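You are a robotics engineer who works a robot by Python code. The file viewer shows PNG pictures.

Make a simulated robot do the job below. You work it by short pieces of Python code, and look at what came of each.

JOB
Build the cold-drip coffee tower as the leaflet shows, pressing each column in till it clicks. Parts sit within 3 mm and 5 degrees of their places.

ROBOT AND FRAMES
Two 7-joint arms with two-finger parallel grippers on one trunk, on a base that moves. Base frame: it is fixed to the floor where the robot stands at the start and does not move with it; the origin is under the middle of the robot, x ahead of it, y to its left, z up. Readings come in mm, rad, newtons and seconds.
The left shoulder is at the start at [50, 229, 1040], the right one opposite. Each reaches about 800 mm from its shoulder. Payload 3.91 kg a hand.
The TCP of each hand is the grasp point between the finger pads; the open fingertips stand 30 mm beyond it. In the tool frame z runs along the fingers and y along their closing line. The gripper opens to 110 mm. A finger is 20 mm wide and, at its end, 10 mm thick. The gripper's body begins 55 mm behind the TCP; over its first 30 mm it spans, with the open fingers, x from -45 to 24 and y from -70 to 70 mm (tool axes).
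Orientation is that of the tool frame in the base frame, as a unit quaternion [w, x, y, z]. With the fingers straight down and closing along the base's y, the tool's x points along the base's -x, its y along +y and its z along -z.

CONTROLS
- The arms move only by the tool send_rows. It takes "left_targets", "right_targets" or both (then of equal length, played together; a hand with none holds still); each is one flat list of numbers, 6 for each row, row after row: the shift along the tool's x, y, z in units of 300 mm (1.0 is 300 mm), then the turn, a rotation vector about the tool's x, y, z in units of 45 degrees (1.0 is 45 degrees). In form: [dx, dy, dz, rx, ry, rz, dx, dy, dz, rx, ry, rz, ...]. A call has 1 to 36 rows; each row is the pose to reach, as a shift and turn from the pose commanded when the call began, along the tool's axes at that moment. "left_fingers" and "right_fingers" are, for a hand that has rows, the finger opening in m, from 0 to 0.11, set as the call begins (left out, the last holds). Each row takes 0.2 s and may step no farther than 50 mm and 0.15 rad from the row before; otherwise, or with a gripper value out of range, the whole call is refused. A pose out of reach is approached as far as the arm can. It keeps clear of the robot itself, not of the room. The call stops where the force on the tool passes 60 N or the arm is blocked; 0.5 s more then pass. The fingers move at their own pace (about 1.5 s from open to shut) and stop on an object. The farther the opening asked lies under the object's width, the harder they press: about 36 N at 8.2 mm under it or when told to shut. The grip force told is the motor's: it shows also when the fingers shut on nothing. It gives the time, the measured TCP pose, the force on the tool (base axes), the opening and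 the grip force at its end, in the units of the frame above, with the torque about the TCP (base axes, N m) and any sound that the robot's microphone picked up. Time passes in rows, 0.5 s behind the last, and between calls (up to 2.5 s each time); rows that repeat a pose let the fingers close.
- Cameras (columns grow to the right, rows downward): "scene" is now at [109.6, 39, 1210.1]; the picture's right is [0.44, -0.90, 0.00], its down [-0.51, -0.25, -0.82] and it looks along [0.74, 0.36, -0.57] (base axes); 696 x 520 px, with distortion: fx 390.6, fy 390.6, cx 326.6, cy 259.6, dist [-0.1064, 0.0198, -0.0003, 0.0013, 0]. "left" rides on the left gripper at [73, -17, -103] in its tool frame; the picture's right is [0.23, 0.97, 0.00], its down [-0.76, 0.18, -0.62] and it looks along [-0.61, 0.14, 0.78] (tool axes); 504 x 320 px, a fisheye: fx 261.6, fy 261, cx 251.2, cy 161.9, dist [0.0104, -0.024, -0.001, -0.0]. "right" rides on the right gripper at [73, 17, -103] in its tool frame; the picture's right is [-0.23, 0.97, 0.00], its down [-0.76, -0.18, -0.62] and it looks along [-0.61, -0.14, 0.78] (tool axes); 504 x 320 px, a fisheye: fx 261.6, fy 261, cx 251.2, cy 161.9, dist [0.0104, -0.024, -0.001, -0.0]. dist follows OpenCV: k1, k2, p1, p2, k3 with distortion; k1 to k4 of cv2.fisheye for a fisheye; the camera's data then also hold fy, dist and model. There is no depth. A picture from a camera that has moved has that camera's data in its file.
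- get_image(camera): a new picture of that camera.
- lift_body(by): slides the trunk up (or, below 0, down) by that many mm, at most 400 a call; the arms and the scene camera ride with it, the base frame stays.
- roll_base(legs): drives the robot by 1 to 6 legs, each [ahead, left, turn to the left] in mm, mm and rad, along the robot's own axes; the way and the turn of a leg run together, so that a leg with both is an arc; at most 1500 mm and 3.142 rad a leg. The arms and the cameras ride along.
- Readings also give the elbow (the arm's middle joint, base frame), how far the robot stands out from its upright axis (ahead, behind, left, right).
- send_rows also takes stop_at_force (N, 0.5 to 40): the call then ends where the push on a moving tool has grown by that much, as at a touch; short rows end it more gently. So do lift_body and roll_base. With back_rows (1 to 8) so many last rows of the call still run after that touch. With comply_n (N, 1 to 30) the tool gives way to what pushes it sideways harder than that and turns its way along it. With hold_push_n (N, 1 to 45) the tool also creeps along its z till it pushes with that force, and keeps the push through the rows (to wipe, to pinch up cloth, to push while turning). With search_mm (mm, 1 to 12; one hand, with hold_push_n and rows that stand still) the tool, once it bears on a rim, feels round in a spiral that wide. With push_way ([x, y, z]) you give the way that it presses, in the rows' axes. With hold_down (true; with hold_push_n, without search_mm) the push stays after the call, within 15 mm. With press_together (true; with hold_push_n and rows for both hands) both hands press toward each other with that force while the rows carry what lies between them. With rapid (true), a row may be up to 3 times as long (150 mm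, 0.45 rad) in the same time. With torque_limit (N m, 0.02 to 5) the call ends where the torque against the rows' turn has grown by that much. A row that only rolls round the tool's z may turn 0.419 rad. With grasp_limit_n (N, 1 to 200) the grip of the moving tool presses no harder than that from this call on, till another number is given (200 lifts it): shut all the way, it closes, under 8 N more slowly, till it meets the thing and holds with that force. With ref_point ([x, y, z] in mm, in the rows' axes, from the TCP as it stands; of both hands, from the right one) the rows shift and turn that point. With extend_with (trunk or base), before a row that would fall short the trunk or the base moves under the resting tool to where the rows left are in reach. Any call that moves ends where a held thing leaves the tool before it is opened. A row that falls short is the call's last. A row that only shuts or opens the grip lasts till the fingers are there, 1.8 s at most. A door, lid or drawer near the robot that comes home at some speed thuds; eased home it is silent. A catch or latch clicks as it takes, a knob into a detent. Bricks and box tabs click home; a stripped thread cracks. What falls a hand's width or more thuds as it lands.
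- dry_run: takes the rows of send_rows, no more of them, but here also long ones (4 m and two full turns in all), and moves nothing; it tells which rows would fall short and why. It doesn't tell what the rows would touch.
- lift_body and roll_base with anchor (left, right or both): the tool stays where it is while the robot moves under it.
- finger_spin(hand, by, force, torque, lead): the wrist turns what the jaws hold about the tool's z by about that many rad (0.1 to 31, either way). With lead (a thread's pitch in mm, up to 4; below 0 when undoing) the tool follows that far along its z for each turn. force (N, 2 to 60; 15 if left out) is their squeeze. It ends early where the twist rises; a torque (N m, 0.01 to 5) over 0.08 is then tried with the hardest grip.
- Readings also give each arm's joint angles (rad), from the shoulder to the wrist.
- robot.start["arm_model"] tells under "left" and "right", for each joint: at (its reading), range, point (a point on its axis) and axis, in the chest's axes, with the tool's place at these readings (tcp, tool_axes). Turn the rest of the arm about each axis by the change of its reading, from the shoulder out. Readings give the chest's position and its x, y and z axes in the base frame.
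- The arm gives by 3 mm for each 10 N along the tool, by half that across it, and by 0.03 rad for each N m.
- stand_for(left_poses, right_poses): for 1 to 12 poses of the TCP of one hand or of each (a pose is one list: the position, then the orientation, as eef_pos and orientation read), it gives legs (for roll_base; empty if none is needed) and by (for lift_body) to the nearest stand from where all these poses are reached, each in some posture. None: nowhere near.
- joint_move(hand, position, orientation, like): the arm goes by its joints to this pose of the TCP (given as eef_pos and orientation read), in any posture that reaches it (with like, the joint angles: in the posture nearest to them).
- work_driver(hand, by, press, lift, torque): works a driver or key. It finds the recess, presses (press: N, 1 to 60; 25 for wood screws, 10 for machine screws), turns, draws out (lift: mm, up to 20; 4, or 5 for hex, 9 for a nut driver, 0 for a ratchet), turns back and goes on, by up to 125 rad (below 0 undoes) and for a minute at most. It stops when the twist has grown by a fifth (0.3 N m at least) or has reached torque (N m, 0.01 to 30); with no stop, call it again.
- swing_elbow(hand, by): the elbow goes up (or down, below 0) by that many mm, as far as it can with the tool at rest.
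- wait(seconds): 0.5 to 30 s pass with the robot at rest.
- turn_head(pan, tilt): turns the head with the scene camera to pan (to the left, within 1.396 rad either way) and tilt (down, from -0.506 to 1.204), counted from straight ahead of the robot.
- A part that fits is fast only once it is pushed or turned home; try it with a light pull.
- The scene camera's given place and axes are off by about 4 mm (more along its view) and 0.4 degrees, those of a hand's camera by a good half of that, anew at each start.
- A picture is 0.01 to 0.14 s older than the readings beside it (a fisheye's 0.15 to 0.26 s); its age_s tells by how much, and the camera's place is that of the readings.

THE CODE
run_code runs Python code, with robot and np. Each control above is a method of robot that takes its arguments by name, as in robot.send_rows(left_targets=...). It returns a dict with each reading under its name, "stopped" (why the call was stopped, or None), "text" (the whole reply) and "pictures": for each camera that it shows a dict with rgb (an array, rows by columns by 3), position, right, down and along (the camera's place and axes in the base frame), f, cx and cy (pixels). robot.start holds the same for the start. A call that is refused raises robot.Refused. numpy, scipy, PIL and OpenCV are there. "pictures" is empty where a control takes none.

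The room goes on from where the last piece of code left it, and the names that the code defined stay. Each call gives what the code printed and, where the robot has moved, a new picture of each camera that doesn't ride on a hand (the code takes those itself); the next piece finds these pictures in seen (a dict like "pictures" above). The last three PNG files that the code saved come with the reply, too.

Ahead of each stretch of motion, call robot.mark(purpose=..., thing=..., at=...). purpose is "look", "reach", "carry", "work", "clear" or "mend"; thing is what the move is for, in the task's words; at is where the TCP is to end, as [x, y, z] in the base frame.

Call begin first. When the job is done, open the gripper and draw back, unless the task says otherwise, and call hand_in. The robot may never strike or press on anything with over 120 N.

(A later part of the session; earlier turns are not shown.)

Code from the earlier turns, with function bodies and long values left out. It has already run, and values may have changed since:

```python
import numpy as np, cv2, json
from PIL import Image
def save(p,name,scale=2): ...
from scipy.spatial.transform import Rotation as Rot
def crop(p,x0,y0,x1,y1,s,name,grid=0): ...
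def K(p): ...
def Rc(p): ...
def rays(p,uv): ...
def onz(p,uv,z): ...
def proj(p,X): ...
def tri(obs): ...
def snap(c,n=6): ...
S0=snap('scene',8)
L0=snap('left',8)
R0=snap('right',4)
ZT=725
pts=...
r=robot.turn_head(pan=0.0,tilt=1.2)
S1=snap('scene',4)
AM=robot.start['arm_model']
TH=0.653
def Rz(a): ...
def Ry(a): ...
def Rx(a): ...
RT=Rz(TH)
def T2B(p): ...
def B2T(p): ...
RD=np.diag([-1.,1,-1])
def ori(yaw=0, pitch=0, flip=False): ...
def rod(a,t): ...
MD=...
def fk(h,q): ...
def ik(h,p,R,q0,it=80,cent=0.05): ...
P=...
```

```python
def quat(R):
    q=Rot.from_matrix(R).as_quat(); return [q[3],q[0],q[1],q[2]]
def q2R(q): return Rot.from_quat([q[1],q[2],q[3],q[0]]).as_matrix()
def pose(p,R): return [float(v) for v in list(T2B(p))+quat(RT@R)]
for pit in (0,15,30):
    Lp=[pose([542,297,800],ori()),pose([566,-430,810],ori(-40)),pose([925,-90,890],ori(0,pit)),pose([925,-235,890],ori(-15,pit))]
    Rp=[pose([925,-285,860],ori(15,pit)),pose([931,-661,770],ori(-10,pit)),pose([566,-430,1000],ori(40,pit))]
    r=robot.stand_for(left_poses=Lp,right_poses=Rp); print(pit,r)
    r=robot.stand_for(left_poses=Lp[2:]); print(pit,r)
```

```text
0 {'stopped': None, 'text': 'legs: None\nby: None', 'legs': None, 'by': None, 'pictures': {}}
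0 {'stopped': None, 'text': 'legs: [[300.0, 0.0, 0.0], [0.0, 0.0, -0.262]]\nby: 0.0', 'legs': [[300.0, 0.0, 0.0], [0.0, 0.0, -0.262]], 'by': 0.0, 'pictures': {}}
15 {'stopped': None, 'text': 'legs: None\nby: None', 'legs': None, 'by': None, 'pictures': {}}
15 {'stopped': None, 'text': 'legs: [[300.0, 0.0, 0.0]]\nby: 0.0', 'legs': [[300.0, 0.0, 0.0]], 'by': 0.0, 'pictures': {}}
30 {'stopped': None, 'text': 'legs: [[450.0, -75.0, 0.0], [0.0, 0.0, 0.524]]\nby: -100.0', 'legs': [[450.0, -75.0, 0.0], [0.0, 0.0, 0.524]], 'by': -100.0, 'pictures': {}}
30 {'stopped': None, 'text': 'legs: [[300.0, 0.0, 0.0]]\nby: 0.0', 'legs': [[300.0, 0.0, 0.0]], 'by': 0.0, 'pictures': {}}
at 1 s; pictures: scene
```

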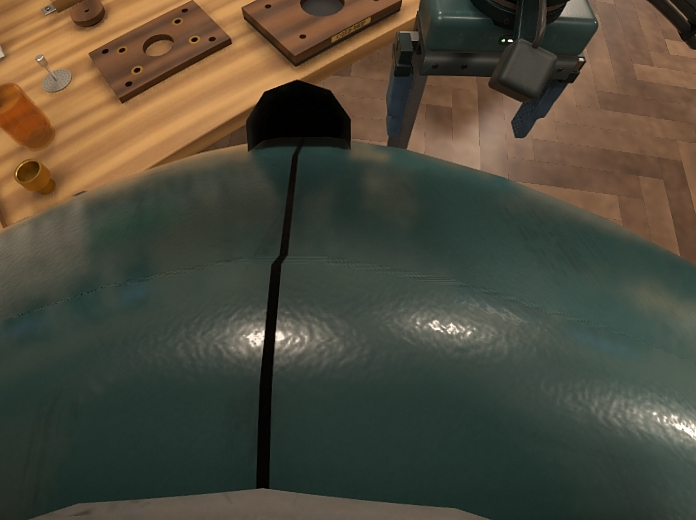

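```python
MIR=np.diag([1.,-1,1])
LIM=MD['left']['lim']
def aik(h,p,R,psis=np.radians(np.arange(-20,171,5))):
    # p,R in chest frame. returns list of (psi,branch,q,margin,elbow,wrist)
    p=np.array(p,float)
    if h=='right': p=MIR@p;R=MIR@R@MIR
    S=np.array([50,229,0.]);W=p-190*R[:,2];d=W-S;D=np.linalg.norm(d)
    a=np.hypot(310,20);b=np.hypot(300,20)
    if D>a+b-.1: return []
    q4=np.pi-np.arccos((a*a+b*b-D*D)/(2*a*b))+np.arctan2(20,310)+np.arctan2(20,300)
    E0=np.array([20,0,-310.]);W0=E0+Ry(-q4)@np.array([-20,0,-300.])
    n0=W0/np.linalg.norm(W0);e0=E0-n0*(E0@n0);e0/=np.linalg.norm(e0);F0=np.c_[n0,e0,np.cross(n0,e0)]
    n=d/D;dn=np.array([0,0,-1.]);dn=dn-n*(dn@n);dn/=np.linalg.norm(dn);out=np.cross(n,dn)
    res=[]
    for ps in psis:
        e=np.cos(ps)*dn+np.sin(ps)*out;Rs=np.c_[n,e,np.cross(n,e)]@F0.T
        y,x,z=Rot.from_matrix(Rs).as_euler('YXZ')
        Rw=(Rs@Ry(-q4)).T@R@RD.T
        a5,a6,a7=Rot.from_matrix(Rw).as_euler('ZYZ')
        wr=lambda v:(v+np.pi)%(2*np.pi)-np.pi
        for si,sh in enumerate([(-y,x,z),(wr(-y+np.pi),wr(np.pi-x),wr(z+np.pi))]):
            for bi,w in enumerate([(a5,-a6,a7),(wr(a5+np.pi),a6,wr(a7+np.pi))]):
                q=np.r_[sh,q4,w];mg=np.minimum(q-LIM[:,0],LIM[:,1]-q).min()
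                E=S+Rs@E0
                res.append((round(np.degrees(ps)),(si,bi),q,mg,MIR@E if h=='right' else E,MIR@W if h=='right' else W))
    return res
def feas(h,p,R,st,br=None):
    u,v,hd,H=st;Rr=Rz(np.radians(hd));o=np.array([u,v,H])
    s=aik(h,Rr.T@(np.array(p)-o),Rr.T@R)
    if br is not None: s=[x for x in s if x[1][1]==br]
    if not s: return 'far'
    b=max(s,key=lambda x:x[3]);ok=[x[0] for x in s if x[3]>0.03]
    return f"mg {b[3]:.2f} psi {b[0]} ({min(ok) if ok else ''}..{max(ok) if ok else ''}) {b[1]} q {b[2]} E {np.round(Rr@b[4]+o)}"
import warnings; warnings.filterwarnings('ignore')
def report(u,v,hd):
    print('stand',u,v,hd)
    for n,h,p,y,pi,H in [('carafe','left',(542,297,800),0,0,1100),('carafe>','left',(566,-430,810),-45,0,1100),('funnel','left',(756,117,770),0,0,1100),('funnel>','left',(566,-430,900),-45,0,1100),
      ('col1','left',(925,-90,890),0,20,1100),('col4','left',(925,-235,890),0,20,1100),('col>','left',(610,-510,890),-40,20,1100),('col>','left',(520,-350,890),-40,20,1100),
      ('mid','left',(613,-167,757),0,0,1100),('mid>','left',(520,-430,950),0,0,1100),('mid','left',(613,-167,757),-90,0,1100),('mid>','left',(520,-430,950),-90,0,1100),
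      ('filt>','left',(566,-430,1050),-45,0,1100),('col5','right',(925,-285,860),0,20,1100),('col5','left',(925,-285,860),0,20,1100),('col8','right',(925,-430,860),0,20,1100),('col>','right',(596,-375,1030),50,20,1100),('col>','right',(536,-485,1030),50,20,1100),('col>','right',(536,-485,1030),50,35,1100),
      ('white','right',(931,-661,765),-10,35,1100),('white>','right',(566,-430,1010),50,35,1100),('top','right',(740,-564,757),-65,0,1100),('top>','right',(566,-430,1080),90,0,1283),('top>','right',(566,-430,1080),-90,0,1283),
      ('seal','left',(836,-312,765),-25,15,1100),('seal','right',(836,-312,765),20,15,1100),('res','right',(925,-530,830),0,35,1200),('res>','right',(566,-430,1170),60,35,1200),('res>','right',(566,-430,1170),60,60,1200),
      ('lid','left',(839,-107,757),0,0,1150),('lid>','left',(566,-430,1190),-45,0,1200),('needle','right',(925,-480,870),10,60,1200),('needle>','right',(566,-430,1300),70,60,1283)]:
        print(n,h,y,pi,H,feas(h,p,ori(y,pi),(u,v,hd,H),0 if h=='left' else 1))
report(250,-280,0)
```

```text
stand 250 -280 0
carafe left 0 0 1100 mg 0.83 psi 110 (40..170) (1, 0) q [ 1.13  1.74 -1.56  1.68  1.6  -1.14 -0.07] E [ 271.  258. 1114.]
carafe> left -45 0 1100 mg 0.21 psi 75 (40..125) (0, 0) q [ 1.23 -0.19 -1.59  1.5   1.24 -1.59  0.91] E [ 583. -130. 1000.]
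funnel left 0 0 1100 mg 0.76 psi 100 (-20..130) (0, 0) q [ 1.35  0.99 -1.7   1.32  1.53 -1.24  0.35] E [ 483.  197. 1057.]
funnel> left -45 0 1100 mg 0.20 psi 90 (55..140) (0, 0) q [ 1.55 -0.2  -1.59  1.55  1.56 -1.56  0.97] E [ 600. -131. 1095.]
col1 left 0 20 1100 mg 0.79 psi 95 (-20..140) (0, 0) q [ 1.56  0.39 -1.67  0.94  1.43 -1.19  0.59] E [ 594.   48. 1094.]
col4 left 0 20 1100 mg 0.41 psi 90 (-10..145) (0, 0) q [ 1.52  0.01 -1.59  0.66  1.33 -1.25  0.69] E [ 610.  -69. 1084.]
col> left -40 20 1100 mg 0.08 psi 85 (55..110) (0, 0) q [ 1.46 -0.32 -1.58  1.4   1.16 -1.4   1.05] E [ 586. -169. 1068.]
col> left -40 20 1100 mg 0.30 psi 75 (55..165) (0, 0) q [ 1.29  0.09 -1.51  2.21  1.02 -1.69  1.33] E [ 599.  -42. 1015.]
mid left 0 0 1100 mg 0.53 psi 85 (40..135) (0, 0) q [ 1.18  0.65 -1.65  1.98  1.16 -1.42  1.38] E [ 540.  120. 1001.]
mid> left 0 0 1100 mg 0.18 psi 100 (65..150) (0, 0) q [ 1.76 -0.22 -1.58  1.67  1.75 -1.5   1.88] E [ 592. -139. 1157.]
mid left -90 0 1100 mg 0.53 psi 85 (40..135) (0, 0) q [ 1.18  0.65 -1.65  1.98  1.16 -1.42 -0.19] E [ 540.  120. 1001.]
mid> left -90 0 1100 mg 0.18 psi 100 (65..150) (0, 0) q [ 1.76 -0.22 -1.58  1.67  1.75 -1.5   0.31] E [ 592. -139. 1157.]
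filt> left -45 0 1100 mg 0.21 psi 110 (75..160) (0, 0) q [ 2.03 -0.19 -1.54  1.45  2.02 -1.57  0.86] E [ 570. -129. 1233.]
col5 right 0 20 1100 mg 0.21 psi 90 (30..145) (0, 1) q [ 1.47 -0.19 -1.61  0.39 -1.79  1.18 -2.51] E [ 599. -431. 1069.]
col5 left 0 20 1100 mg 0.14 psi 90 (10..145) (0, 0) q [ 1.47 -0.27 -1.61  0.26  1.37 -1.17  0.58] E [ 592. -152. 1069.]
col8 right 0 20 1100 mg 0.52 psi 105 (25..140) (0, 1) q [ 1.58  0.28 -1.86  0.88 -1.6   1.08 -2.48] E [ 603. -575. 1097.]
col> right 50 20 1100 mg 0.22 psi 70 (60..145) (0, 1) q [ 1.42  0.69 -0.97  2.29 -1.56  1.76 -2.47] E [ 549. -693. 1073.]
col> right 50 20 1100 mg -0.01 psi 50 (..) (0, 1) q [ 0.94  0.91 -0.28  2.52 -1.36  2.01 -2.61] E [ 468. -751. 1001.]
col> right 50 35 1100 mg -0.11 psi 30 (..) (0, 1) q [ 0.62  0.72  0.14  2.62 -1.48  2.06 -2.75] E [ 450. -716.  924.]
white right -10 35 1100 mg 0.53 psi 115 (35..140) (0, 1) q [ 1.42  0.63 -2.01  0.88 -1.73  0.56 -2.47] E [ 556. -678. 1053.]
white> right 50 35 1100 mg -0.07 psi 35 (..) (0, 1) q [ 0.7   0.59 -0.2   2.58 -1.78  2.03 -2.71] E [ 483. -678.  914.]
top right -65 0 1100 mg 0.79 psi 100 (-20..130) (0, 1) q [ 1.37  0.86 -1.77  1.52 -1.69  1.22 -1.3 ] E [ 513. -730. 1054.]
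top> right 90 0 1283 mg 0.04 psi 135 (135..140) (0, 1) q [ 2.36  0.51 -2.47  2.33 -1.28  0.83  2.96] E [ 507. -648. 1468.]
top> right -90 0 1283 mg 0.18 psi 75 (65..140) (0, 1) q [ 1.2   0.8  -1.22  2.33 -1.71  1.8  -0.11] E [ 515. -719. 1206.]
seal left -25 15 1100 mg 0.40 psi 85 (0..145) (0, 0) q [ 1.29  0.   -1.61  0.89  1.24 -1.14  0.52] E [ 598.  -71. 1013.]
seal right 20 15 1100 mg 0.52 psi 110 (25..140) (0, 1) q [ 1.5   0.15 -2.    1.08 -1.6   0.93 -2.48] E [ 608. -536. 1069.]
res right 0 35 1200 mg 0.69 psi 105 (30..140) (0, 1) q [ 1.3   0.5  -1.85  0.96 -2.03  0.61 -2.31] E [ 570. -639. 1120.]
res> right 60 35 1200 mg 0.07 psi 40 (40..140) (0, 1) q [ 0.99  0.7  -0.26  2.44 -1.46  1.93 -2.74] E [ 512. -705. 1085.]
res> right 60 60 1200 mg -0.08 psi 5 (..) (0, 1) q [ 0.6   0.28  0.25  2.59 -1.68  2.03 -3.02] E [ 483. -599.  965.]
lid left 0 0 1150 mg 0.69 psi 90 (-20..140) (0, 0) q [ 1.22  0.29 -1.61  0.79  1.43 -1.24  0.53] E [ 585.   18. 1047.]
lid> left -45 0 1200 mg 0.21 psi 115 (80..160) (0, 0) q [ 2.14 -0.19 -1.54  1.38  2.14 -1.59  0.8 ] E [ 553. -130. 1362.]
needle right 10 60 1200 mg -0.00 psi 35 (..) (0, 1) q [ 0.58  0.33 -0.52  1.24 -2.87  0.61 -2.84] E [ 477. -601.  962.]
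needle> right 70 60 1283 mg 0.08 psi 80 (75..135) (0, 1) q [ 1.91  1.49 -1.41  2.43 -0.92  0.84  2.87] E [ 342. -816. 1301.]
at 1 s; pictures: none, as the robot has not moved
```

```python
tg=T2B([235,-295,0]); th=TH
al=(Rz(-th/2)@tg)*th/(2*np.sin(th/2))
print(tg,al)
robot.mark(purpose="reach",thing="parts of the cold-drip tower on the table",at=[float(v) for v in T2B([549,179,902])])
r=robot.roll_base(legs=[[float(al[0]),float(al[1]),th]])
print(r['text'])
robot.mark(purpose="look",thing="parts and leaflet",at=[float(v) for v in r['left_eef_pos']])
r=robot.turn_head(pan=0.55,tilt=0.72); ST=r
print(r['text'])
S2=snap('scene',4);L2=snap('left',10);R2=snap('right',10)
save(S2,'a.png',2);save(L2,'b.png',3);save(R2,'c.png',3)
```

```text
[365.89 -91.53   0.  ] [ 322.91 -207.71    0.  ]
clock: 4.0
left_eef_pos: [326.5, 480.9, 901.4]
left_orientation: [0.0, -0.325, 0.946, 0.0]
left_force: [0.1, -0.6, 0.0]
left_torque: [-0.04, 0.0, 0.0]
left_opening: 110.2
left_finger_force: 0.1
left_joint angles: [0.815, 1.796, -0.759, 1.997, 1.738, -1.569, 0.265]
left_elbow: [56.3, 343.5, 1089.5]
right_eef_pos: [708.3, 15.9, 899.5]
right_orientation: [-0.001, -0.324, 0.946, 0.0]
right_force: [-0.1, -0.2, 0.5]
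right_torque: [0.02, -0.01, -0.05]
right_opening: 110.2
right_finger_force: 0.1
right_joint angles: [1.232, 0.628, -1.019, 2.243, -1.578, 2.007, -1.606]
right_elbow: [850.1, -216.2, 961.0]
trunk travel left (down, up): [-260.0, 243.0]
robot x, y, heading: [368.9, -89.2, 0.664]
stands out: [374.0, 295.0, 594.0, 467.0]
chest position: [370.0, -86.5, 1040.9]
chest axes: [[0.7891, 0.6142, -0.0002], [-0.6142, 0.7891, 0.0001], [0.0002, 0.0001, 1.0]]
head pan, tilt: [-0.002, 1.199]
clock: 5.4
left_eef_pos: [326.7, 480.8, 901.4]
left_orientation: [0.0, -0.325, 0.946, 0.0]
left_force: [0.5, -0.3, -0.1]
left_torque: [-0.02, 0.0, -0.02]
left_opening: 110.2
left_finger_force: 0.0
left_joint angles: [0.815, 1.796, -0.759, 1.997, 1.738, -1.569, 0.265]
left_elbow: [56.3, 343.5, 1089.5]
right_eef_pos: [708.8, 16.0, 899.6]
right_orientation: [-0.001, -0.324, 0.946, 0.0]
right_force: [-0.4, 0.6, -0.7]
right_torque: [0.04, 0.02, -0.02]
right_opening: 110.2
right_finger_force: 0.1
right_joint angles: [1.232, 0.63, -1.019, 2.243, -1.578, 2.007, -1.606]
right_elbow: [851.9, -216.3, 963.4]
trunk travel left (down, up): [-260.0, 243.0]
robot x, y, heading: [364.6, -87.1, 0.66]
stands out: [374.0, 295.0, 595.0, 467.0]
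chest position: [370.4, -86.5, 1040.9]
chest axes: [[0.7889, 0.6145, 0.0], [-0.6145, 0.7889, 0.0], [0.0, 0.0, 1.0]]
head pan, tilt: [0.552, 0.723]
at 5 s; pictures: scene, a.png, b.png, c.png
```

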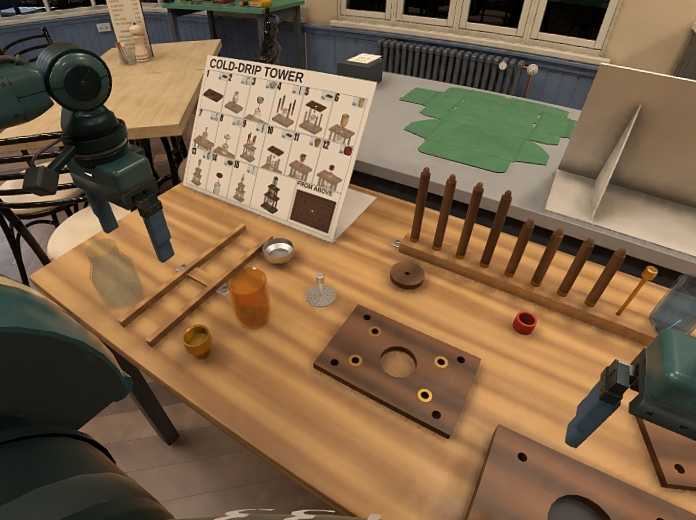

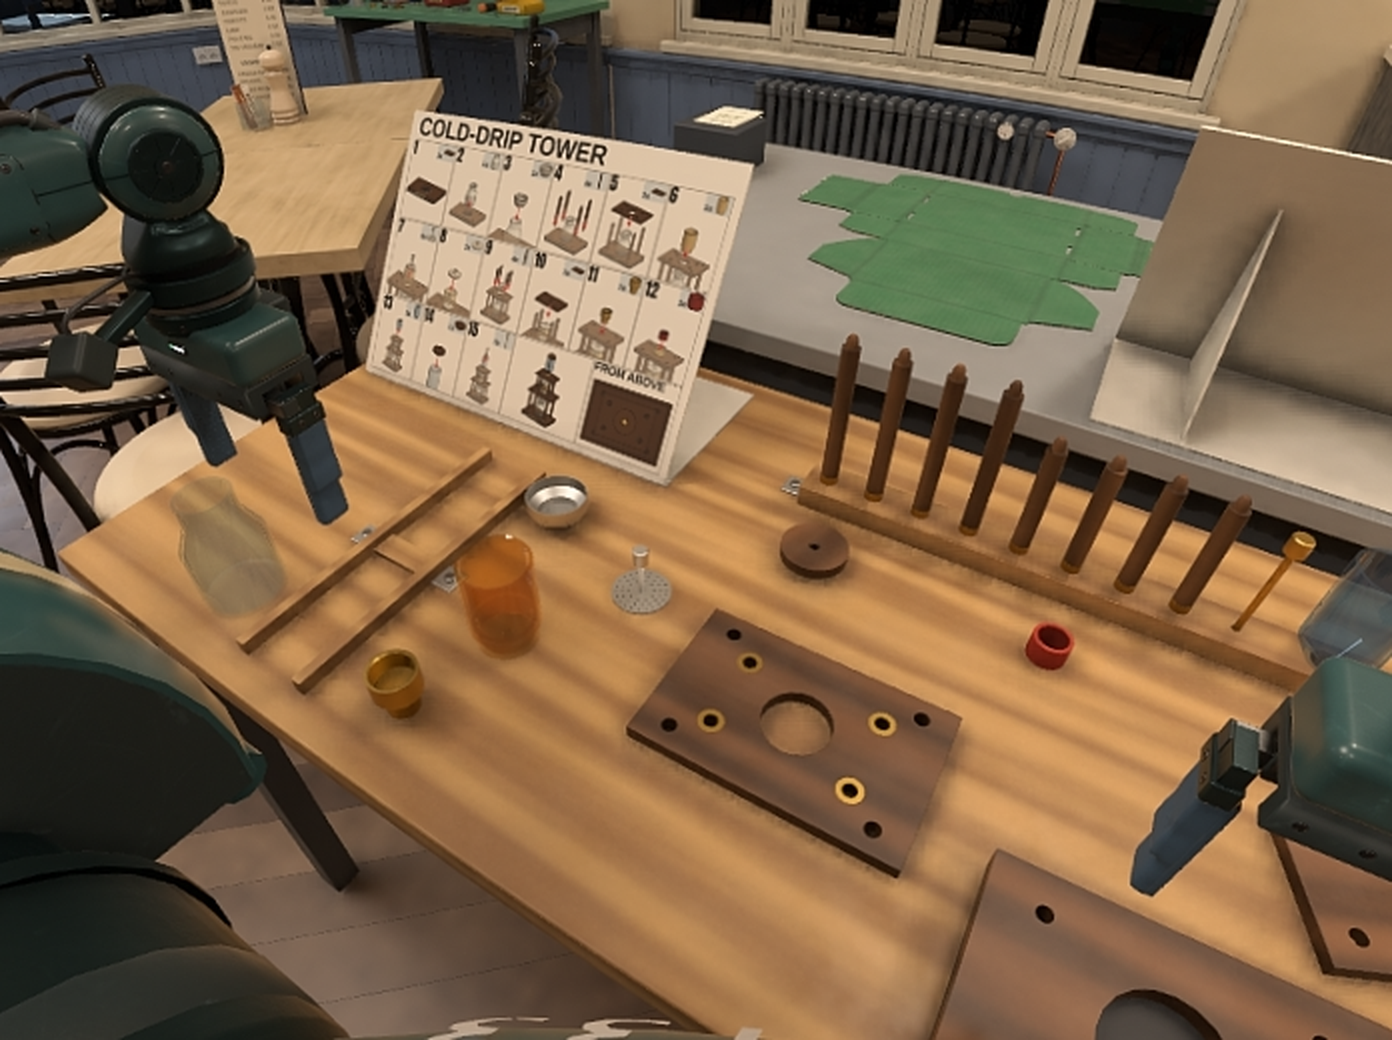

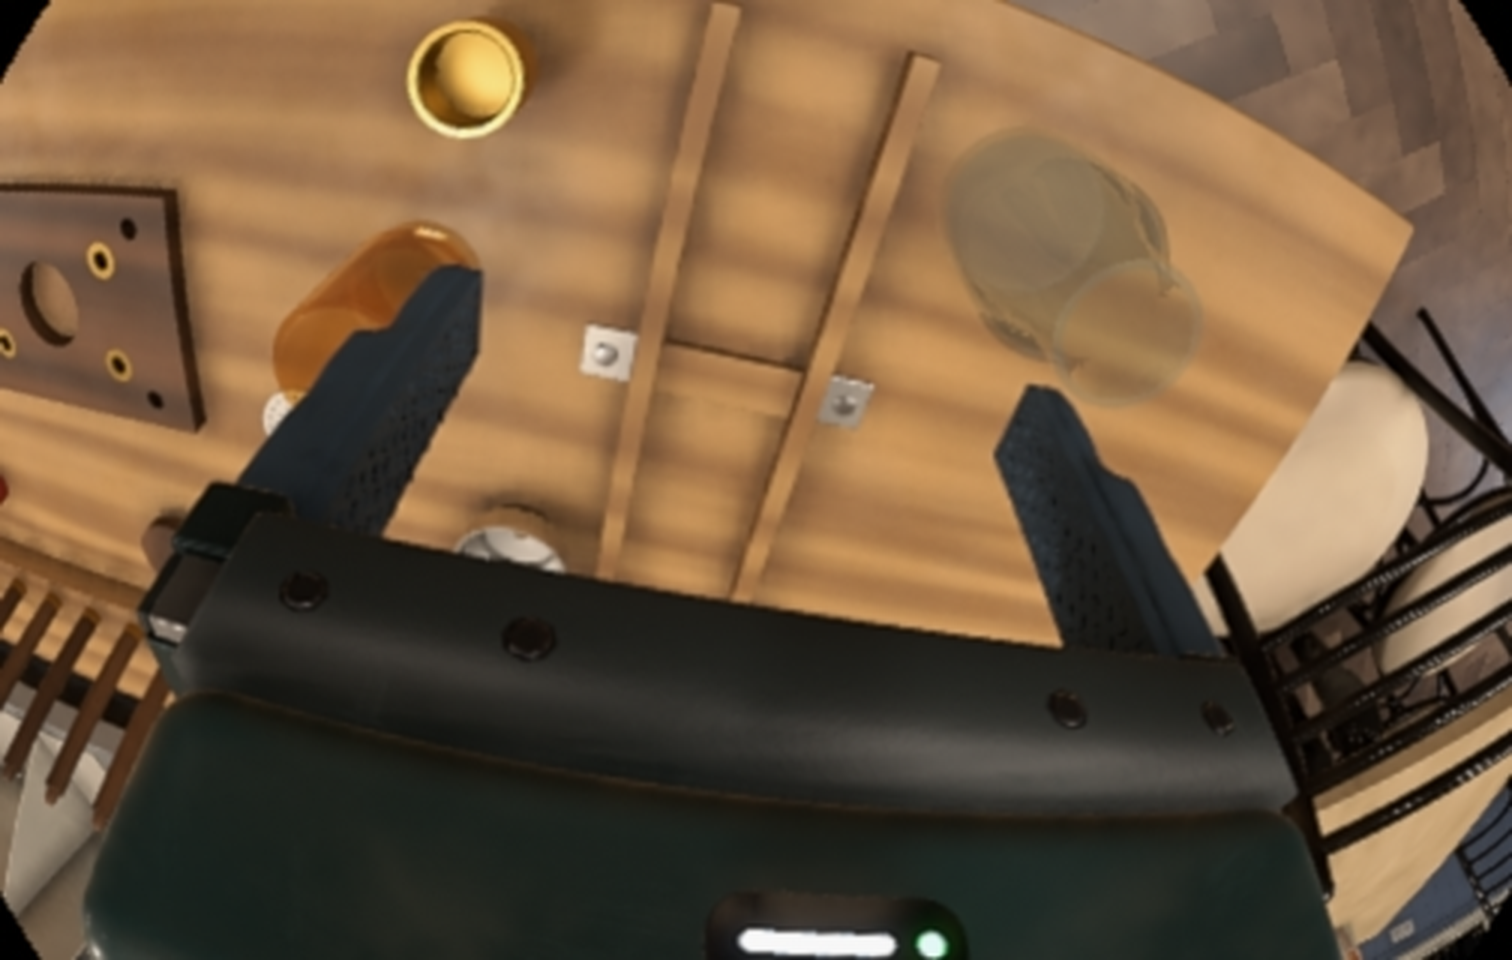

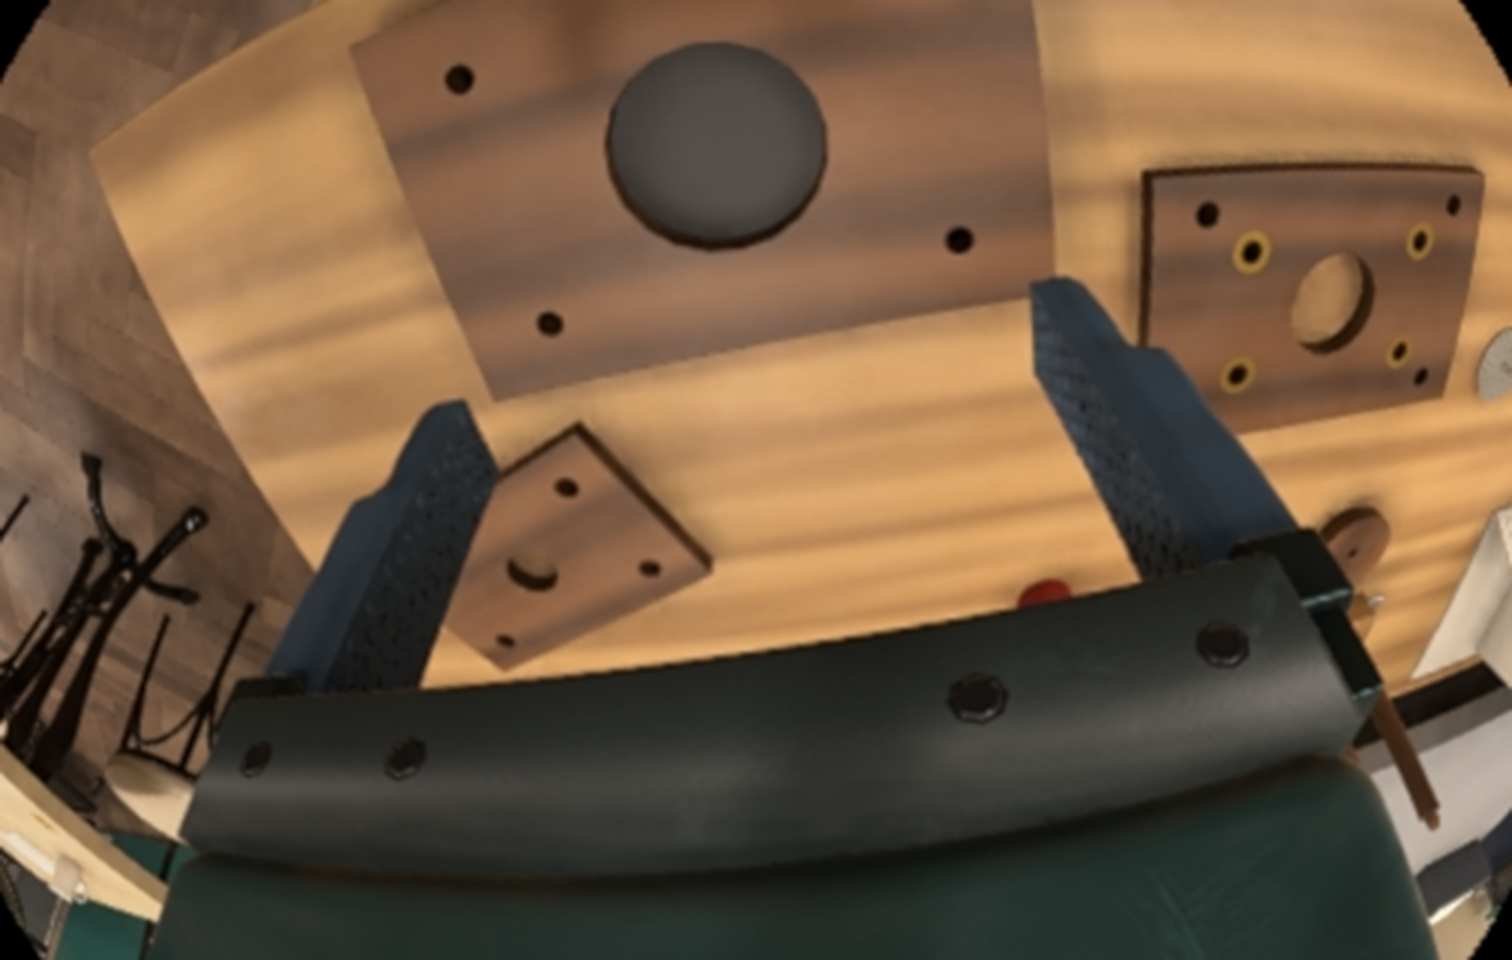

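```python
from scipy.optimize import least_squares
from scipy import ndimage as ndi
src=np.float32([(208,55),(376.5,82),(333,241),(183,184)]);dst=np.float32([(20,20),(1480,20),(1480,1060),(20,1060)])
Image.fromarray(cv2.warpPerspective(S2['rgb'],cv2.getPerspectiveTransform(src,dst),(1500,1080),flags=cv2.INTER_CUBIC)).save('a.png')
CAL={c:np.zeros(6) for c in('scene','left','right','stand0')}
V={}
def addv(n,p,cam,stand=1):
    p=dict(p);p['cam']=cam;p['stand']=stand;p['p0']=B2T(p['position']);p['R0']=RT.T@Rc(p);p['d']=np.zeros(6);V[n]=p;cal(p);return p
def cal(p,C=None,d=None):
    C=C or CAL;c=C[p['cam']]+(p['d'] if d is None else d)
    R=p['R0']@Rot.from_rotvec(c[3:]/1000).as_matrix();o=p['p0']+p['R0']@c[:3]
    if p['stand']==0:
        s=C['stand0'];Q=Rot.from_rotvec(s[3:]/1000).as_matrix();R=Q@R;o=Q@(o-[0,0,1040])+[0,0,1040]+s[:3]
    p['position']=o;p['right'],p['down'],p['along']=R.T;return p
for n,p,c,s in[('S0',S0,'scene',0),('S1',S1,'scene',0),('L0',L0,'left',0),('R0',R0,'right',0),('S2',S2,'scene',1),('L2',L2,'left',1),('R2',R2,'right',1)]: addv(n,p,c,s)
def darkc(p,uv,r=7):
    g=p['f32'][...,0];s=8
    c=np.array(uv,float)
    for it in range(2):
        ax=np.arange(-r*s,r*s+1)/s;X,Y=np.meshgrid(c[0]+ax,c[1]+ax)
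        w=ndi.map_coordinates(g,[Y,X],order=3,mode='nearest');rr=np.hypot(X-c[0],Y-c[1])
        lo=w[rr<2.5].min();hi=np.median(w[(rr>r-2)&(rr<r)])
        lab,_=ndi.label(w<lo+.45*(hi-lo));k=lab[np.unravel_index(np.argmin(np.where(rr<2.5,w,999)),w.shape)]
        m=lab==k;c=np.array([X[m].mean(),Y[m].mean()])
    return c
# names: b=base, m=mid outer, n=mid inner, t=top ; FL FR BL BR
OB=[]
def ob(v,name,uv,dark=True,r=7,sg=.3):
    c=darkc(V[v],uv,r) if dark else np.array(uv,float); OB.append((v,name,c,sg if dark else max(sg,.7))); return c
for k,uv in dict(bBL=(439,294),bBR=(510,282.5),bFR=(541,316),bFL=(464,331),mBL=(293.5,284),mBR=(367.5,274),mFR=(382.5,305.5),mFL=(301,317.5),nBL=(307,288),nBR=(359,281),nFR=(368,301),nFL=(312,309),t1=(475,249),t2=(503.5,235.5),t3=(525.5,247),t4=(497.5,262)).items(): ob('S0',k,uv,r=5)
for k,uv in dict(bBL=(268,6),bFL=(302,36),mBL=(105,51),mBR=(184.5,10),mFR=(212,39),mFL=(128.5,83.5),nBL=(122,49.5),nBR=(177,21),nFR=(194,39),nFL=(137,69.5)).items(): ob('S1',k,uv,r=5)
for k,uv in dict(bBL=(522,457),mBL=(367,317),mBR=(460.5,359.5),mFR=(436,414.5),mFL=(334,362),nBL=(374.5,331),nBR=(440.5,361.5),nFR=(424.5,395),nFL=(355,360),t1=(679,468.5)).items(): ob('S2',k,uv,r=8 if k[0]!='n' else 6)
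for k,uv in dict(mFL=(42.5,76),mBL=(51.5,133),nFL=(33,86),nBL=(39.5,121.5)).items(): ob('L2',k,uv,r=5)
for k,uv in dict(bFR=(153,26),bBR=(183,107.5),bBL=(319.5,79.5),mFR=(402,71),mFL=(484,68),mBL=(473,125),nFR=(417,83.5),nFL=(473,80),nBL=(466,116.5),nBR=(412,124.5),t1=(188.5,162),t2=(216,189),t3=(168,213)).items(): print(k,ob('R2',k,uv,r=8 if k[0]=='b' else 5),onz(V['R2'],uv,738))
print(onz(V['S0'],[(475,249),(503.5,235.5),(525.5,247),(497.5,262)],738), onz(V['S2'],(679,468.5),738))
```

```text
bFR [152.8   26.01] [[ 509.18 -506.73  738.  ]]
bBR [182.88 107.53] [[ 608.92 -506.92  738.  ]]
bBL [319.4   79.51] [[ 608.64 -350.61  738.  ]]
mFR [402.    71.13] [[ 610.85 -248.24  738.  ]]
mFL [484.04  67.82] [[612.61 -98.94 738.  ]]
mBL [473.18 125.14] [[ 707.84 -100.17  738.  ]]
nFR [416.81  83.68] [[ 629.23 -224.95  738.  ]]
nFL [472.85  80.  ] [[ 630.62 -121.27  738.  ]]
nBL [466.08 116.68] [[ 689.86 -122.36  738.  ]]
nBR [412.02 124.6 ] [[ 688.84 -225.98  738.  ]]
t1 [188.55 162.22] [[ 686.28 -529.01  738.  ]]
t2 [216.28 189.19] [[ 741.73 -508.01  738.  ]]
t3 [168.33 213.41] [[ 778.68 -603.48  738.  ]]
[[ 750.78 -504.58  738.  ]
 [ 790.76 -603.22  738.  ]
 [ 735.05 -625.93  738.  ]
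 [ 694.52 -527.45  738.  ]] [[ 690.2  -525.56  738.  ]]
at 5 s; pictures: a.png
```

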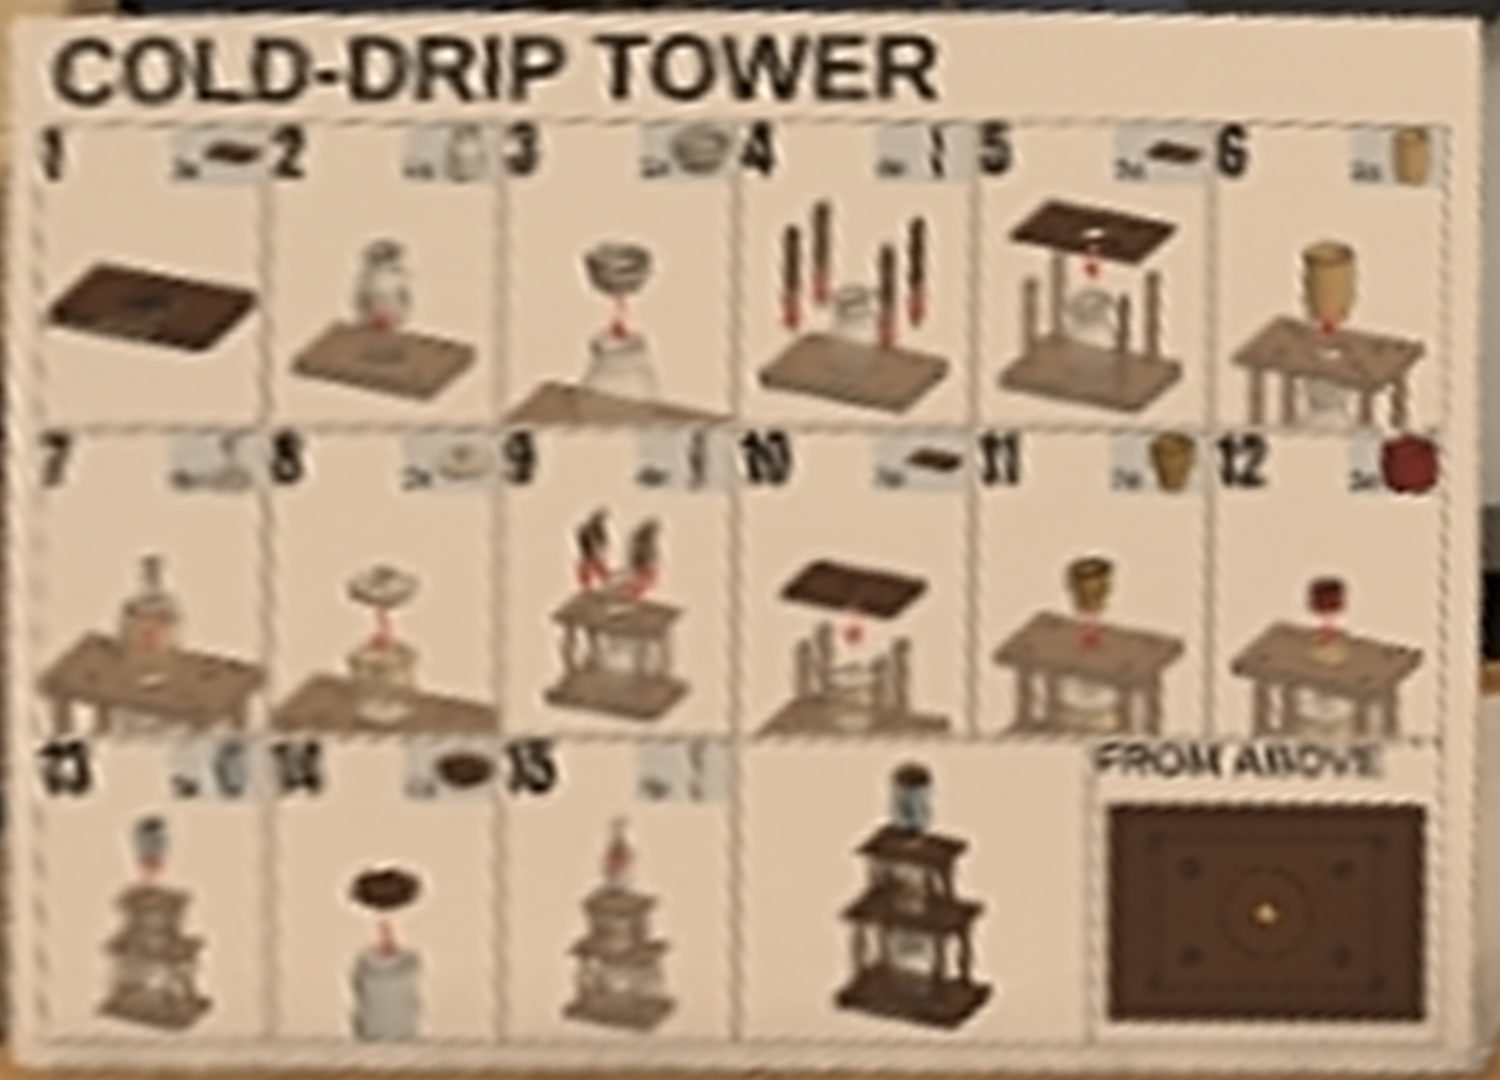

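```python
ren={('S0','t1'):'tBL',('S0','t2'):'tBR',('S0','t3'):'tFR',('S0','t4'):'tFL',('S2','t1'):'tFL',('R2','t1'):'tFL',('R2','t2'):'tBL',('R2','t3'):'tBR'}
OB=[(v,ren.get((v,n),n),c,s) for v,n,c,s in OB]
ob('S0','lidh',(293,248.7),r=4);ob('S2','lidh',(406.7,273),r=4);ob('R2','lidh',(450.3,183.7),r=4,sg=.5)
for v,n,uv in[('S0','scr1',(166.3,327.7)),('L0','scr1',(253.5,140)),('L2','scr1',(201.5,117.5)),('S2','scr1',(224.7,289)),('S0','scr2',(107.7,335)),('L0','scr2',(329,113.5)),('L2','scr2',(281,134.3)),
 ('S0','ra',(95.5,402)),('L0','ra',(274.5,5)),('L2','ra',(307.5,18.5)),('S2','ra',(120.7,321)),('S0','rb',(142.5,395.3)),('L0','rb',(211,32.5)),('L2','rb',(241.5,1.5)),('S2','rb',(148.5,341)),
 ('S0','tc',(643,328.5)),('R2','tc',(29.5,50.5)),('S2','tl',(29,275.5)),('L2','tl',(471,76))]: ob(v,n,uv,False)
SG=dict(BL=(1,1),BR=(1,-1),FR=(-1,-1),FL=(-1,1))
G=dict(b=np.array([560,-428,745,0.]),m=np.array([660,-170,738,0.]),t=np.array([740,-565,738,.38]),sp=np.array([48,75,30,52.]))
def gpt(n,G):
    if n in G: return G[n][:3]
    k=n[:-2];s=SG[n[-2:]];g=G[{'n':'m','N':'M'}.get(k,k)];a,b=G['sp'][:2] if k in 'bmM' else G['sp'][2:]
    return g[:3]+Rz(g[3])@[s[0]*a,s[1]*b,0]
def BA(show=True):
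    for n in set(o[1] for o in OB):
        if n not in G and n[-2:] not in SG: G[n]=tri([(V[o[0]],o[2]) for o in OB if o[1]==n])[0]
    vs=sorted(set(o[0] for o in OB));gk=list(G);ck=list(CAL)
    x0=np.concatenate([G[k] for k in gk]+[CAL[k] for k in ck]+[V[v]['d'] for v in vs])
    SGM=dict(scene=[3,3,5,6,6,6],left=[2,2,3,4,4,4],right=[2,2,3,4,4,4],stand0=[2,2,.7,1,1,3])
    by={v:[o for o in OB if o[0]==v] for v in vs}
    def un(x):
        i=0;g={};c={};d={}
        for k in gk:g[k]=x[i:i+len(G[k])];i+=len(G[k])
        for k in ck:c[k]=x[i:i+6];i+=6
        for v in vs:d[v]=x[i:i+6];i+=6
        return g,c,d
    def f(x):
        g,c,d=un(x);r=[]
        for v in vs:
            p=cal(dict(V[v]),c,d[v]);o=by[v]
            r.append(((proj(p,[gpt(k[1],g) for k in o])-[k[2] for k in o])/np.array([k[3] for k in o])[:,None]).ravel())
            r.append(d[v]/[.4,.4,.4,1,1,1])
        for k in ck:r.append(c[k]/SGM[k])
        return np.concatenate(r)
    s=least_squares(f,x0,loss='soft_l1',f_scale=2);g,c,d=un(s.x)
    sd=un(np.sqrt(np.diag(np.linalg.pinv(s.jac.T@s.jac))))
    G.update(g);CAL.update(c)
    for v in vs:V[v]['d']=d[v]
    for v in V:cal(V[v])
    if show:
        for k in gk:print(k,np.round(G[k],4).tolist(),sd[0][k])
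        for k in ck:print(k,CAL[k],sd[1][k])
        for v in vs:
            e=proj(V[v],[gpt(k[1],G) for k in by[v]])-[k[2] for k in by[v]];print(v,'rms %.2f max %.2f'%(np.sqrt((e**2).mean()),abs(e).max()),by[v][abs(e).max(1).argmax()][1],V[v]['d'])
BA()
```

```text
b [557.1623, -426.6854, 745.0571, 0.0037] [1.75 2.01 2.37 0.  ]
m [661.1308, -170.2228, 732.1586, -0.0072] [1.95 1.44 2.38 0.  ]
t [736.9163, -566.6626, 732.2272, 0.3768] [2.64 2.78 2.79 0.  ]
sp [48.1311, 75.2159, 30.0403, 52.1441] [0.24 0.35 0.18 0.27]
ra [496.7112, 229.1764, 731.5071] [1.59 2.02 2.67]
scr2 [642.8313, 244.2534, 727.2453] [3.12 2.36 4.05]
lidh [830.445, -110.7514, 735.0427] [2.94 1.64 2.68]
rb [496.4277, 159.2941, 732.2118] [1.54 1.74 2.54]
scr1 [643.8234, 141.6862, 724.3852] [2.21 1.78 2.78]
tc [460.2434, -708.4172, 713.7878] [2.17 4.02 3.55]
tl [470.0406, 491.9666, 721.0628] [1.99 8.67 6.47]
scene [ 4.99  1.09  1.56 -2.8  -0.77  8.76] [1.59 1.36 1.47 1.82 1.93 1.8 ]
left [-0.52  1.36 -2.21 -1.25 -0.77 -1.48] [1.59 1.5  1.88 3.38 2.9  2.72]
right [ 1.62 -1.36  2.34  0.51 -0.04 -2.81] [1.77 1.56 1.83 2.5  2.36 2.07]
stand0 [ 0.57  1.34  0.14  0.07 -0.24 -1.17] [1.2  1.4  0.59 0.93 0.88 1.44]
L0 rms 0.33 max 0.48 rb [ 0.21  0.16  0.05 -0.36  0.41  0.1 ]
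L2 rms 0.23 max 0.61 rb [-0.23 -0.11 -0.09  0.28 -0.47 -0.19]
R2 rms 0.16 max 0.68 tc [ 0.06 -0.05  0.04  0.03 -0.   -0.17]
S0 rms 0.18 max 0.61 scr1 [ 0.01  0.06 -0.04 -0.34  0.03 -0.22]
S1 rms 0.08 max 0.20 bFL [ 0.14  0.06 -0.03 -0.1   0.4   0.23]
S2 rms 0.14 max 0.43 ra [-0.08 -0.09  0.09  0.37 -0.45  0.18]
at 5 s; pictures: none, as the robot has not moved
```

```python
from PIL import ImageDraw
def samp(p,X,order=3):
    sh=X.shape[:-1];uv=proj(p,X.reshape(-1,3)).astype(np.float32)
    return cv2.remap(p['f32'].astype(np.float32),uv[:,0].reshape(sh),uv[:,1].reshape(sh),cv2.INTER_CUBIC)
def enh(im,on):
    if on:
        lo=np.percentile(im,1,axis=(0,1));hi=np.percentile(im,99.5,axis=(0,1));im=(im-lo)/(hi-lo+1e-6)*255
    return Image.fromarray(np.clip(im,0,255).astype(np.uint8))
def circ(c,z,r,n=48):
    a=np.linspace(0,2*np.pi,n,endpoint=False);return np.c_[c[0]+r*np.cos(a),c[1]+r*np.sin(a),np.full(n,z)]
def view(p,X,hw,circles=(),N=480,e=False,ptsx=()):
    # virtual camera aimed at X, upright; hw = half width in mm at X
    if isinstance(p,str):nm=p;p=V[p]
    else:nm=''
    X=np.array(X,float);d=X-p['position'];D=np.linalg.norm(d);d/=D;rt=np.cross(d,[0,0,1]);rt/=np.linalg.norm(rt);dn=np.cross(d,rt)
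    a=(np.arange(N)-(N-1)/2)*2*hw/N;A,B=np.meshgrid(a,a)
    im=enh(samp(p,X+A[...,None]*rt+B[...,None]*dn),e);dr=ImageDraw.Draw(im)
    def pp(Q):
        Q=np.array(Q,float).reshape(-1,3)-p['position'];Q=Q*(D/(Q@d))[:,None];return np.c_[Q@rt,Q@dn]*N/(2*hw)+(N-1)/2
    for i,(c,z,r) in enumerate(circles):
        for u in pp(circ(c,z,r,36 if r>10 else 16)):dr.ellipse([u[0]-.7,u[1]-.7,u[0]+.7,u[1]+.7],fill=[(0,255,255),(0,255,0),(255,0,255),(255,255,255)][i%4])
    for Q in ptsx:
        u=pp(Q)[0];dr.ellipse([u[0]-1.2,u[1]-1.2,u[0]+1.2,u[1]+1.2],fill=(0,255,255))
    for t in range(-int(hw//10)*10,int(hw)+1,10):
        x=t*N/(2*hw)+(N-1)/2;dr.line([(x,N-8),(x,N)],fill=(255,255,0));dr.text((x-6,N-20),str(t),fill=(255,255,0));dr.line([(0,x),(8,x)],fill=(255,255,0));dr.text((10,x-5),str(-t),fill=(255,255,0))
    dr.text((40,3),f"{nm} elev {np.degrees(np.arcsin(-d[2])):.0f} az {np.degrees(np.arctan2(d[1],d[0])):.0f} D {D:.0f}",fill=(255,255,0));return im
def topv(p,c,z,hw,circles=(),N=480,e=False):
    # plane z seen from above: up = +u, left = +v
    if isinstance(p,str):nm=p;p=V[p]
    else:nm=''
    a=(np.arange(N)-(N-1)/2)*2*hw/N;A,B=np.meshgrid(a,a)
    im=enh(samp(p,np.stack([c[0]-B,c[1]-A,np.full_like(A,z)],-1)),e);dr=ImageDraw.Draw(im)
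    for i,(cc,zz,r) in enumerate(circles):
        Q=circ(cc,zz,r,36 if r>10 else 16);o=p['position'];Q=o+(Q-o)*((z-o[2])/(zz-o[2]))
        for q in Q:
            u=np.array([c[1]-q[1],c[0]-q[0]])*N/(2*hw)+(N-1)/2;dr.ellipse([u[0]-.7,u[1]-.7,u[0]+.7,u[1]+.7],fill=[(0,255,255),(0,255,0),(255,0,255),(255,255,255)][i%4])
    st=10 if hw<70 else 20
    for t in range(-int(hw//st)*st,int(hw)+1,st):
        x=t*N/(2*hw)+(N-1)/2;dr.line([(x,N-8),(x,N)],fill=(255,255,0));dr.text((x-6,N-20),str(-t),fill=(255,255,0));dr.line([(0,x),(8,x)],fill=(255,255,0));dr.text((10,x-5),str(-t),fill=(255,255,0))
    dr.text((40,3),f"{nm} top z {z:.0f}",fill=(255,255,0));return im
def mont(ims,name,cols=3):
    w,h=ims[0].size;cols=min(cols,len(ims));rows=-(-len(ims)//cols);M=Image.new('RGB',(w*cols,h*rows))
    for i,im in enumerate(ims):M.paste(im,((i%cols)*w,(i//cols)*h))
    M.save(name)
print(tri([(V['S0'],(37.5,339)),(V['S2'],(101,248)),(V['L0'],(377.5,48)),(V['L2'],(375,110))]))
c=(538,295)
cs=[(c,720,34),(c,775,37),(c,822,25)]
mont([view(v,(*c,770),70,cs,e=True) for v in('S0','S2','L0','L2')]+[topv(v,c,820,50,cs,e=True) for v in('L0','L2')],'a.png')
```

```text
(array([541.38, 286.28, 826.77]), [array([0.7, 0.6]), array([-0.5, -0.3]), array([0.3, 0.6]), array([0. , 0.3])])
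at 5 s; pictures: a.png
```

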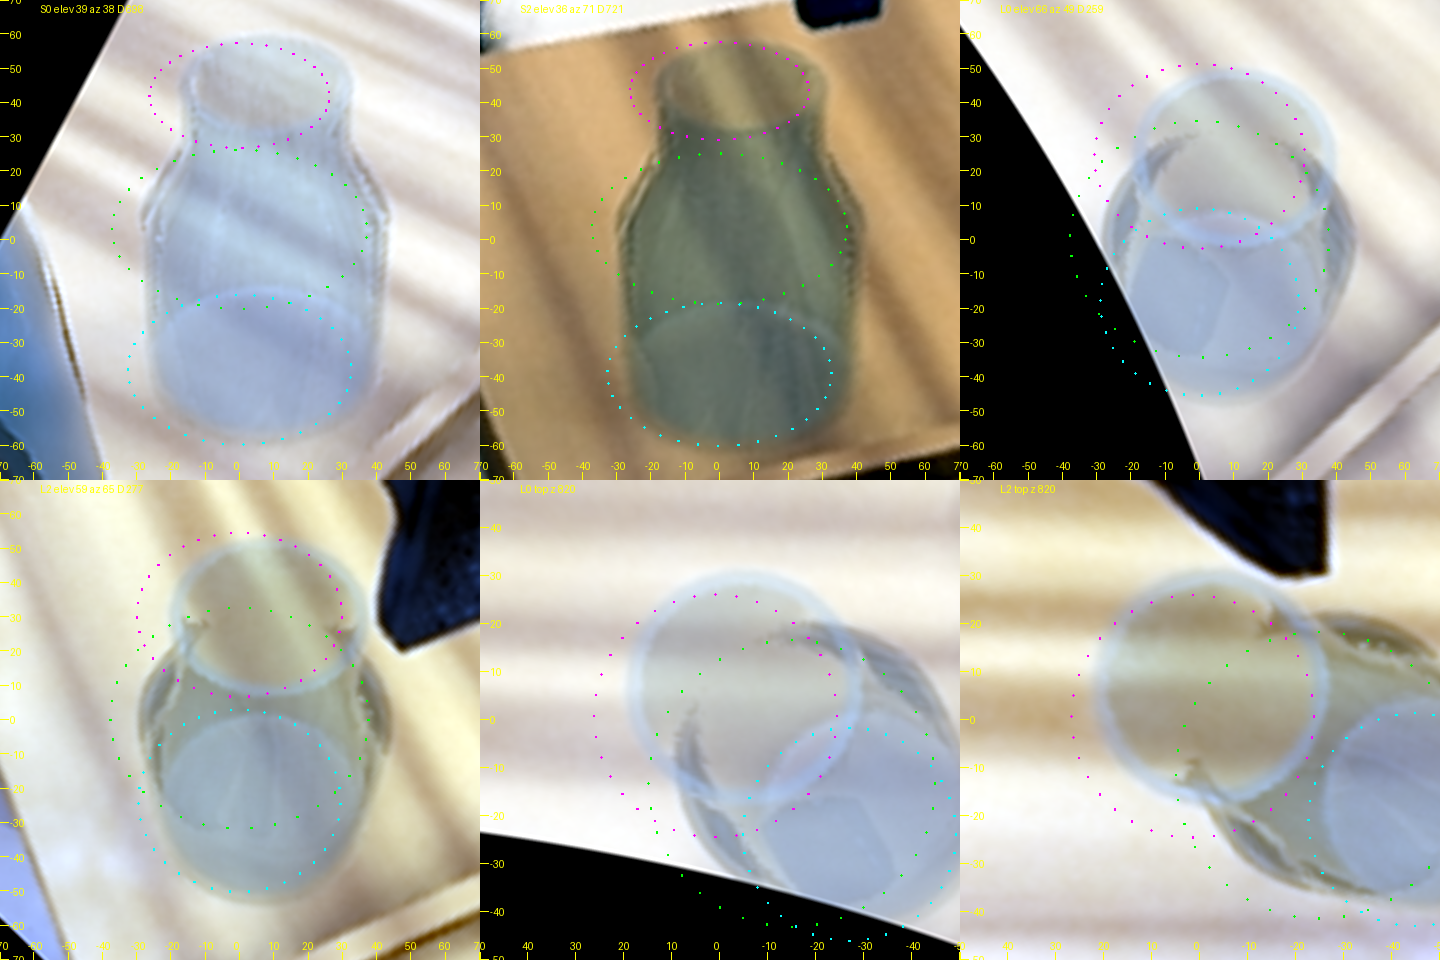

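```python
def fitc(views,c,z,r,w=3,fixz=False,fixr=False,arcs=None,it=4,pr=True):
    x=np.array([c[0],c[1],z,r],float)
    for k in range(it):
        ww=max(w*(.7**k),1.5);E=[]
        for v in views:
            p=V[v];a=np.linspace(0,2*np.pi,72,endpoint=False)
            if arcs:
                d=x[:2]-p['position'][:2];rel=(np.degrees(a-np.arctan2(d[1],d[0]))+180)%360-180
                a=a[np.any([(rel>=l)&(rel<=h) for l,h in arcs],0)]
            t=np.linspace(-ww,ww,41);A,T=np.meshgrid(a,t,indexing='ij')
            X=np.stack([x[0]+(x[3]+T)*np.cos(A),x[1]+(x[3]+T)*np.sin(A),np.full_like(A,x[2])],-1)
            I=ndi.gaussian_filter1d(samp(p,X),2,axis=1,mode='nearest');g=np.linalg.norm(np.gradient(I,axis=1),axis=2);j=g.argmax(1);ok=(j>3)&(j<37)&(I.min((1,2))>0)
            if ok.sum():E.append((p,rays(p,proj(p,X[np.arange(len(a)),j][ok]))))
        def f(y):
            r=[np.linalg.norm((p['position']+d*((y[2]-p['position'][2])/d[:,2])[:,None])[:,:2]-y[:2],axis=1)-y[3] for p,d in E]
            return np.concatenate(r)
        free=[0,1]+([] if fixz else[2])+([] if fixr else[3])
        def ff(y):
            xx=x.copy();xx[free]=y;return f(xx)
        s=least_squares(ff,x[free],loss='cauchy',f_scale=.4);x[free]=s.x
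    if pr:print('circle',views,x,'n',len(s.fun),'med',np.median(abs(s.fun)).round(2))
    return x
fitc(['S0','R2'],G['b'],745,36);fitc(['R2'],G['b'],745,36,fixz=True)
fitc(['S0','S2','R2','L2'],G['m'],732,27)
fitc(['L0','L2'],(541.4,286.5),826,23.5,w=2)
fitc(['L0','L2','S0','S2'],(541.4,286.5),720,35,w=2,arcs=[(-180,-100),(100,180)],fixz=True)
T_=lambda *o:tri([(V[o[i]],o[i+1]) for i in range(0,len(o),2)])
fu=T_('S0',(186.5,277),'S2',(278,247.5));ch=T_('S0',(203.7,294.7),'S2',(247.5,281));va=T_('S0',(190.5,357.5),'S2',(196,334.5),'L2',(155,26));print(fu,ch,va,sep='\n')
fu=fitc(['S0','S2'],fu[0],fu[0][2],28);ch=fitc(['S0','S2'],ch[0],ch[0][2],28);va=fitc(['S0','S2','L2'],va[0],va[0][2],18)
mont([view(v,(*x[:2],zz),hw,[(x,x[2],x[3]),(x,720,rb)]) for v in('S0','S2') for x,zz,hw,rb in[(fu,735,40,10),(ch,760,60,25),(va,738,35,14)]],'a.png')
```

```text
circle ['S0', 'R2'] [ 557.09 -426.77  745.1    36.53] n 141 med 0.21
circle ['R2'] [ 557.09 -426.73  745.     36.38] n 72 med 0.18
circle ['S0', 'S2', 'R2', 'L2'] [ 661.25 -170.33  731.86   25.72] n 281 med 0.33
circle ['L0', 'L2'] [541.24 286.46 829.31  23.32] n 137 med 0.26
circle ['L0', 'L2', 'S0', 'S2'] [542.07 288.68 720.    34.1 ] n 113 med 0.5
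(array([759.79, 111.82, 746.16]), [array([-0.1, -0.1]), array([0. , 0.1])])
(array([626.7 ,  61.02, 800.45]), [array([0.2, 0.3]), array([-0.1, -0.4])])
(array([531.7 ,  84.5 , 760.48]), [array([ 0.3, -0.2]), array([-0.5,  0.3]), array([0.1, 0.5])])
circle ['S0', 'S2'] [758.01 111.82 748.49  28.09] n 139 med 0.44
circle ['S0', 'S2'] [625.55  60.25 802.42  27.47] n 137 med 0.52
circle ['S0', 'S2', 'L2'] [531.63  84.92 757.91  17.62] n 191 med 0.57
at 5 s; pictures: a.png
```

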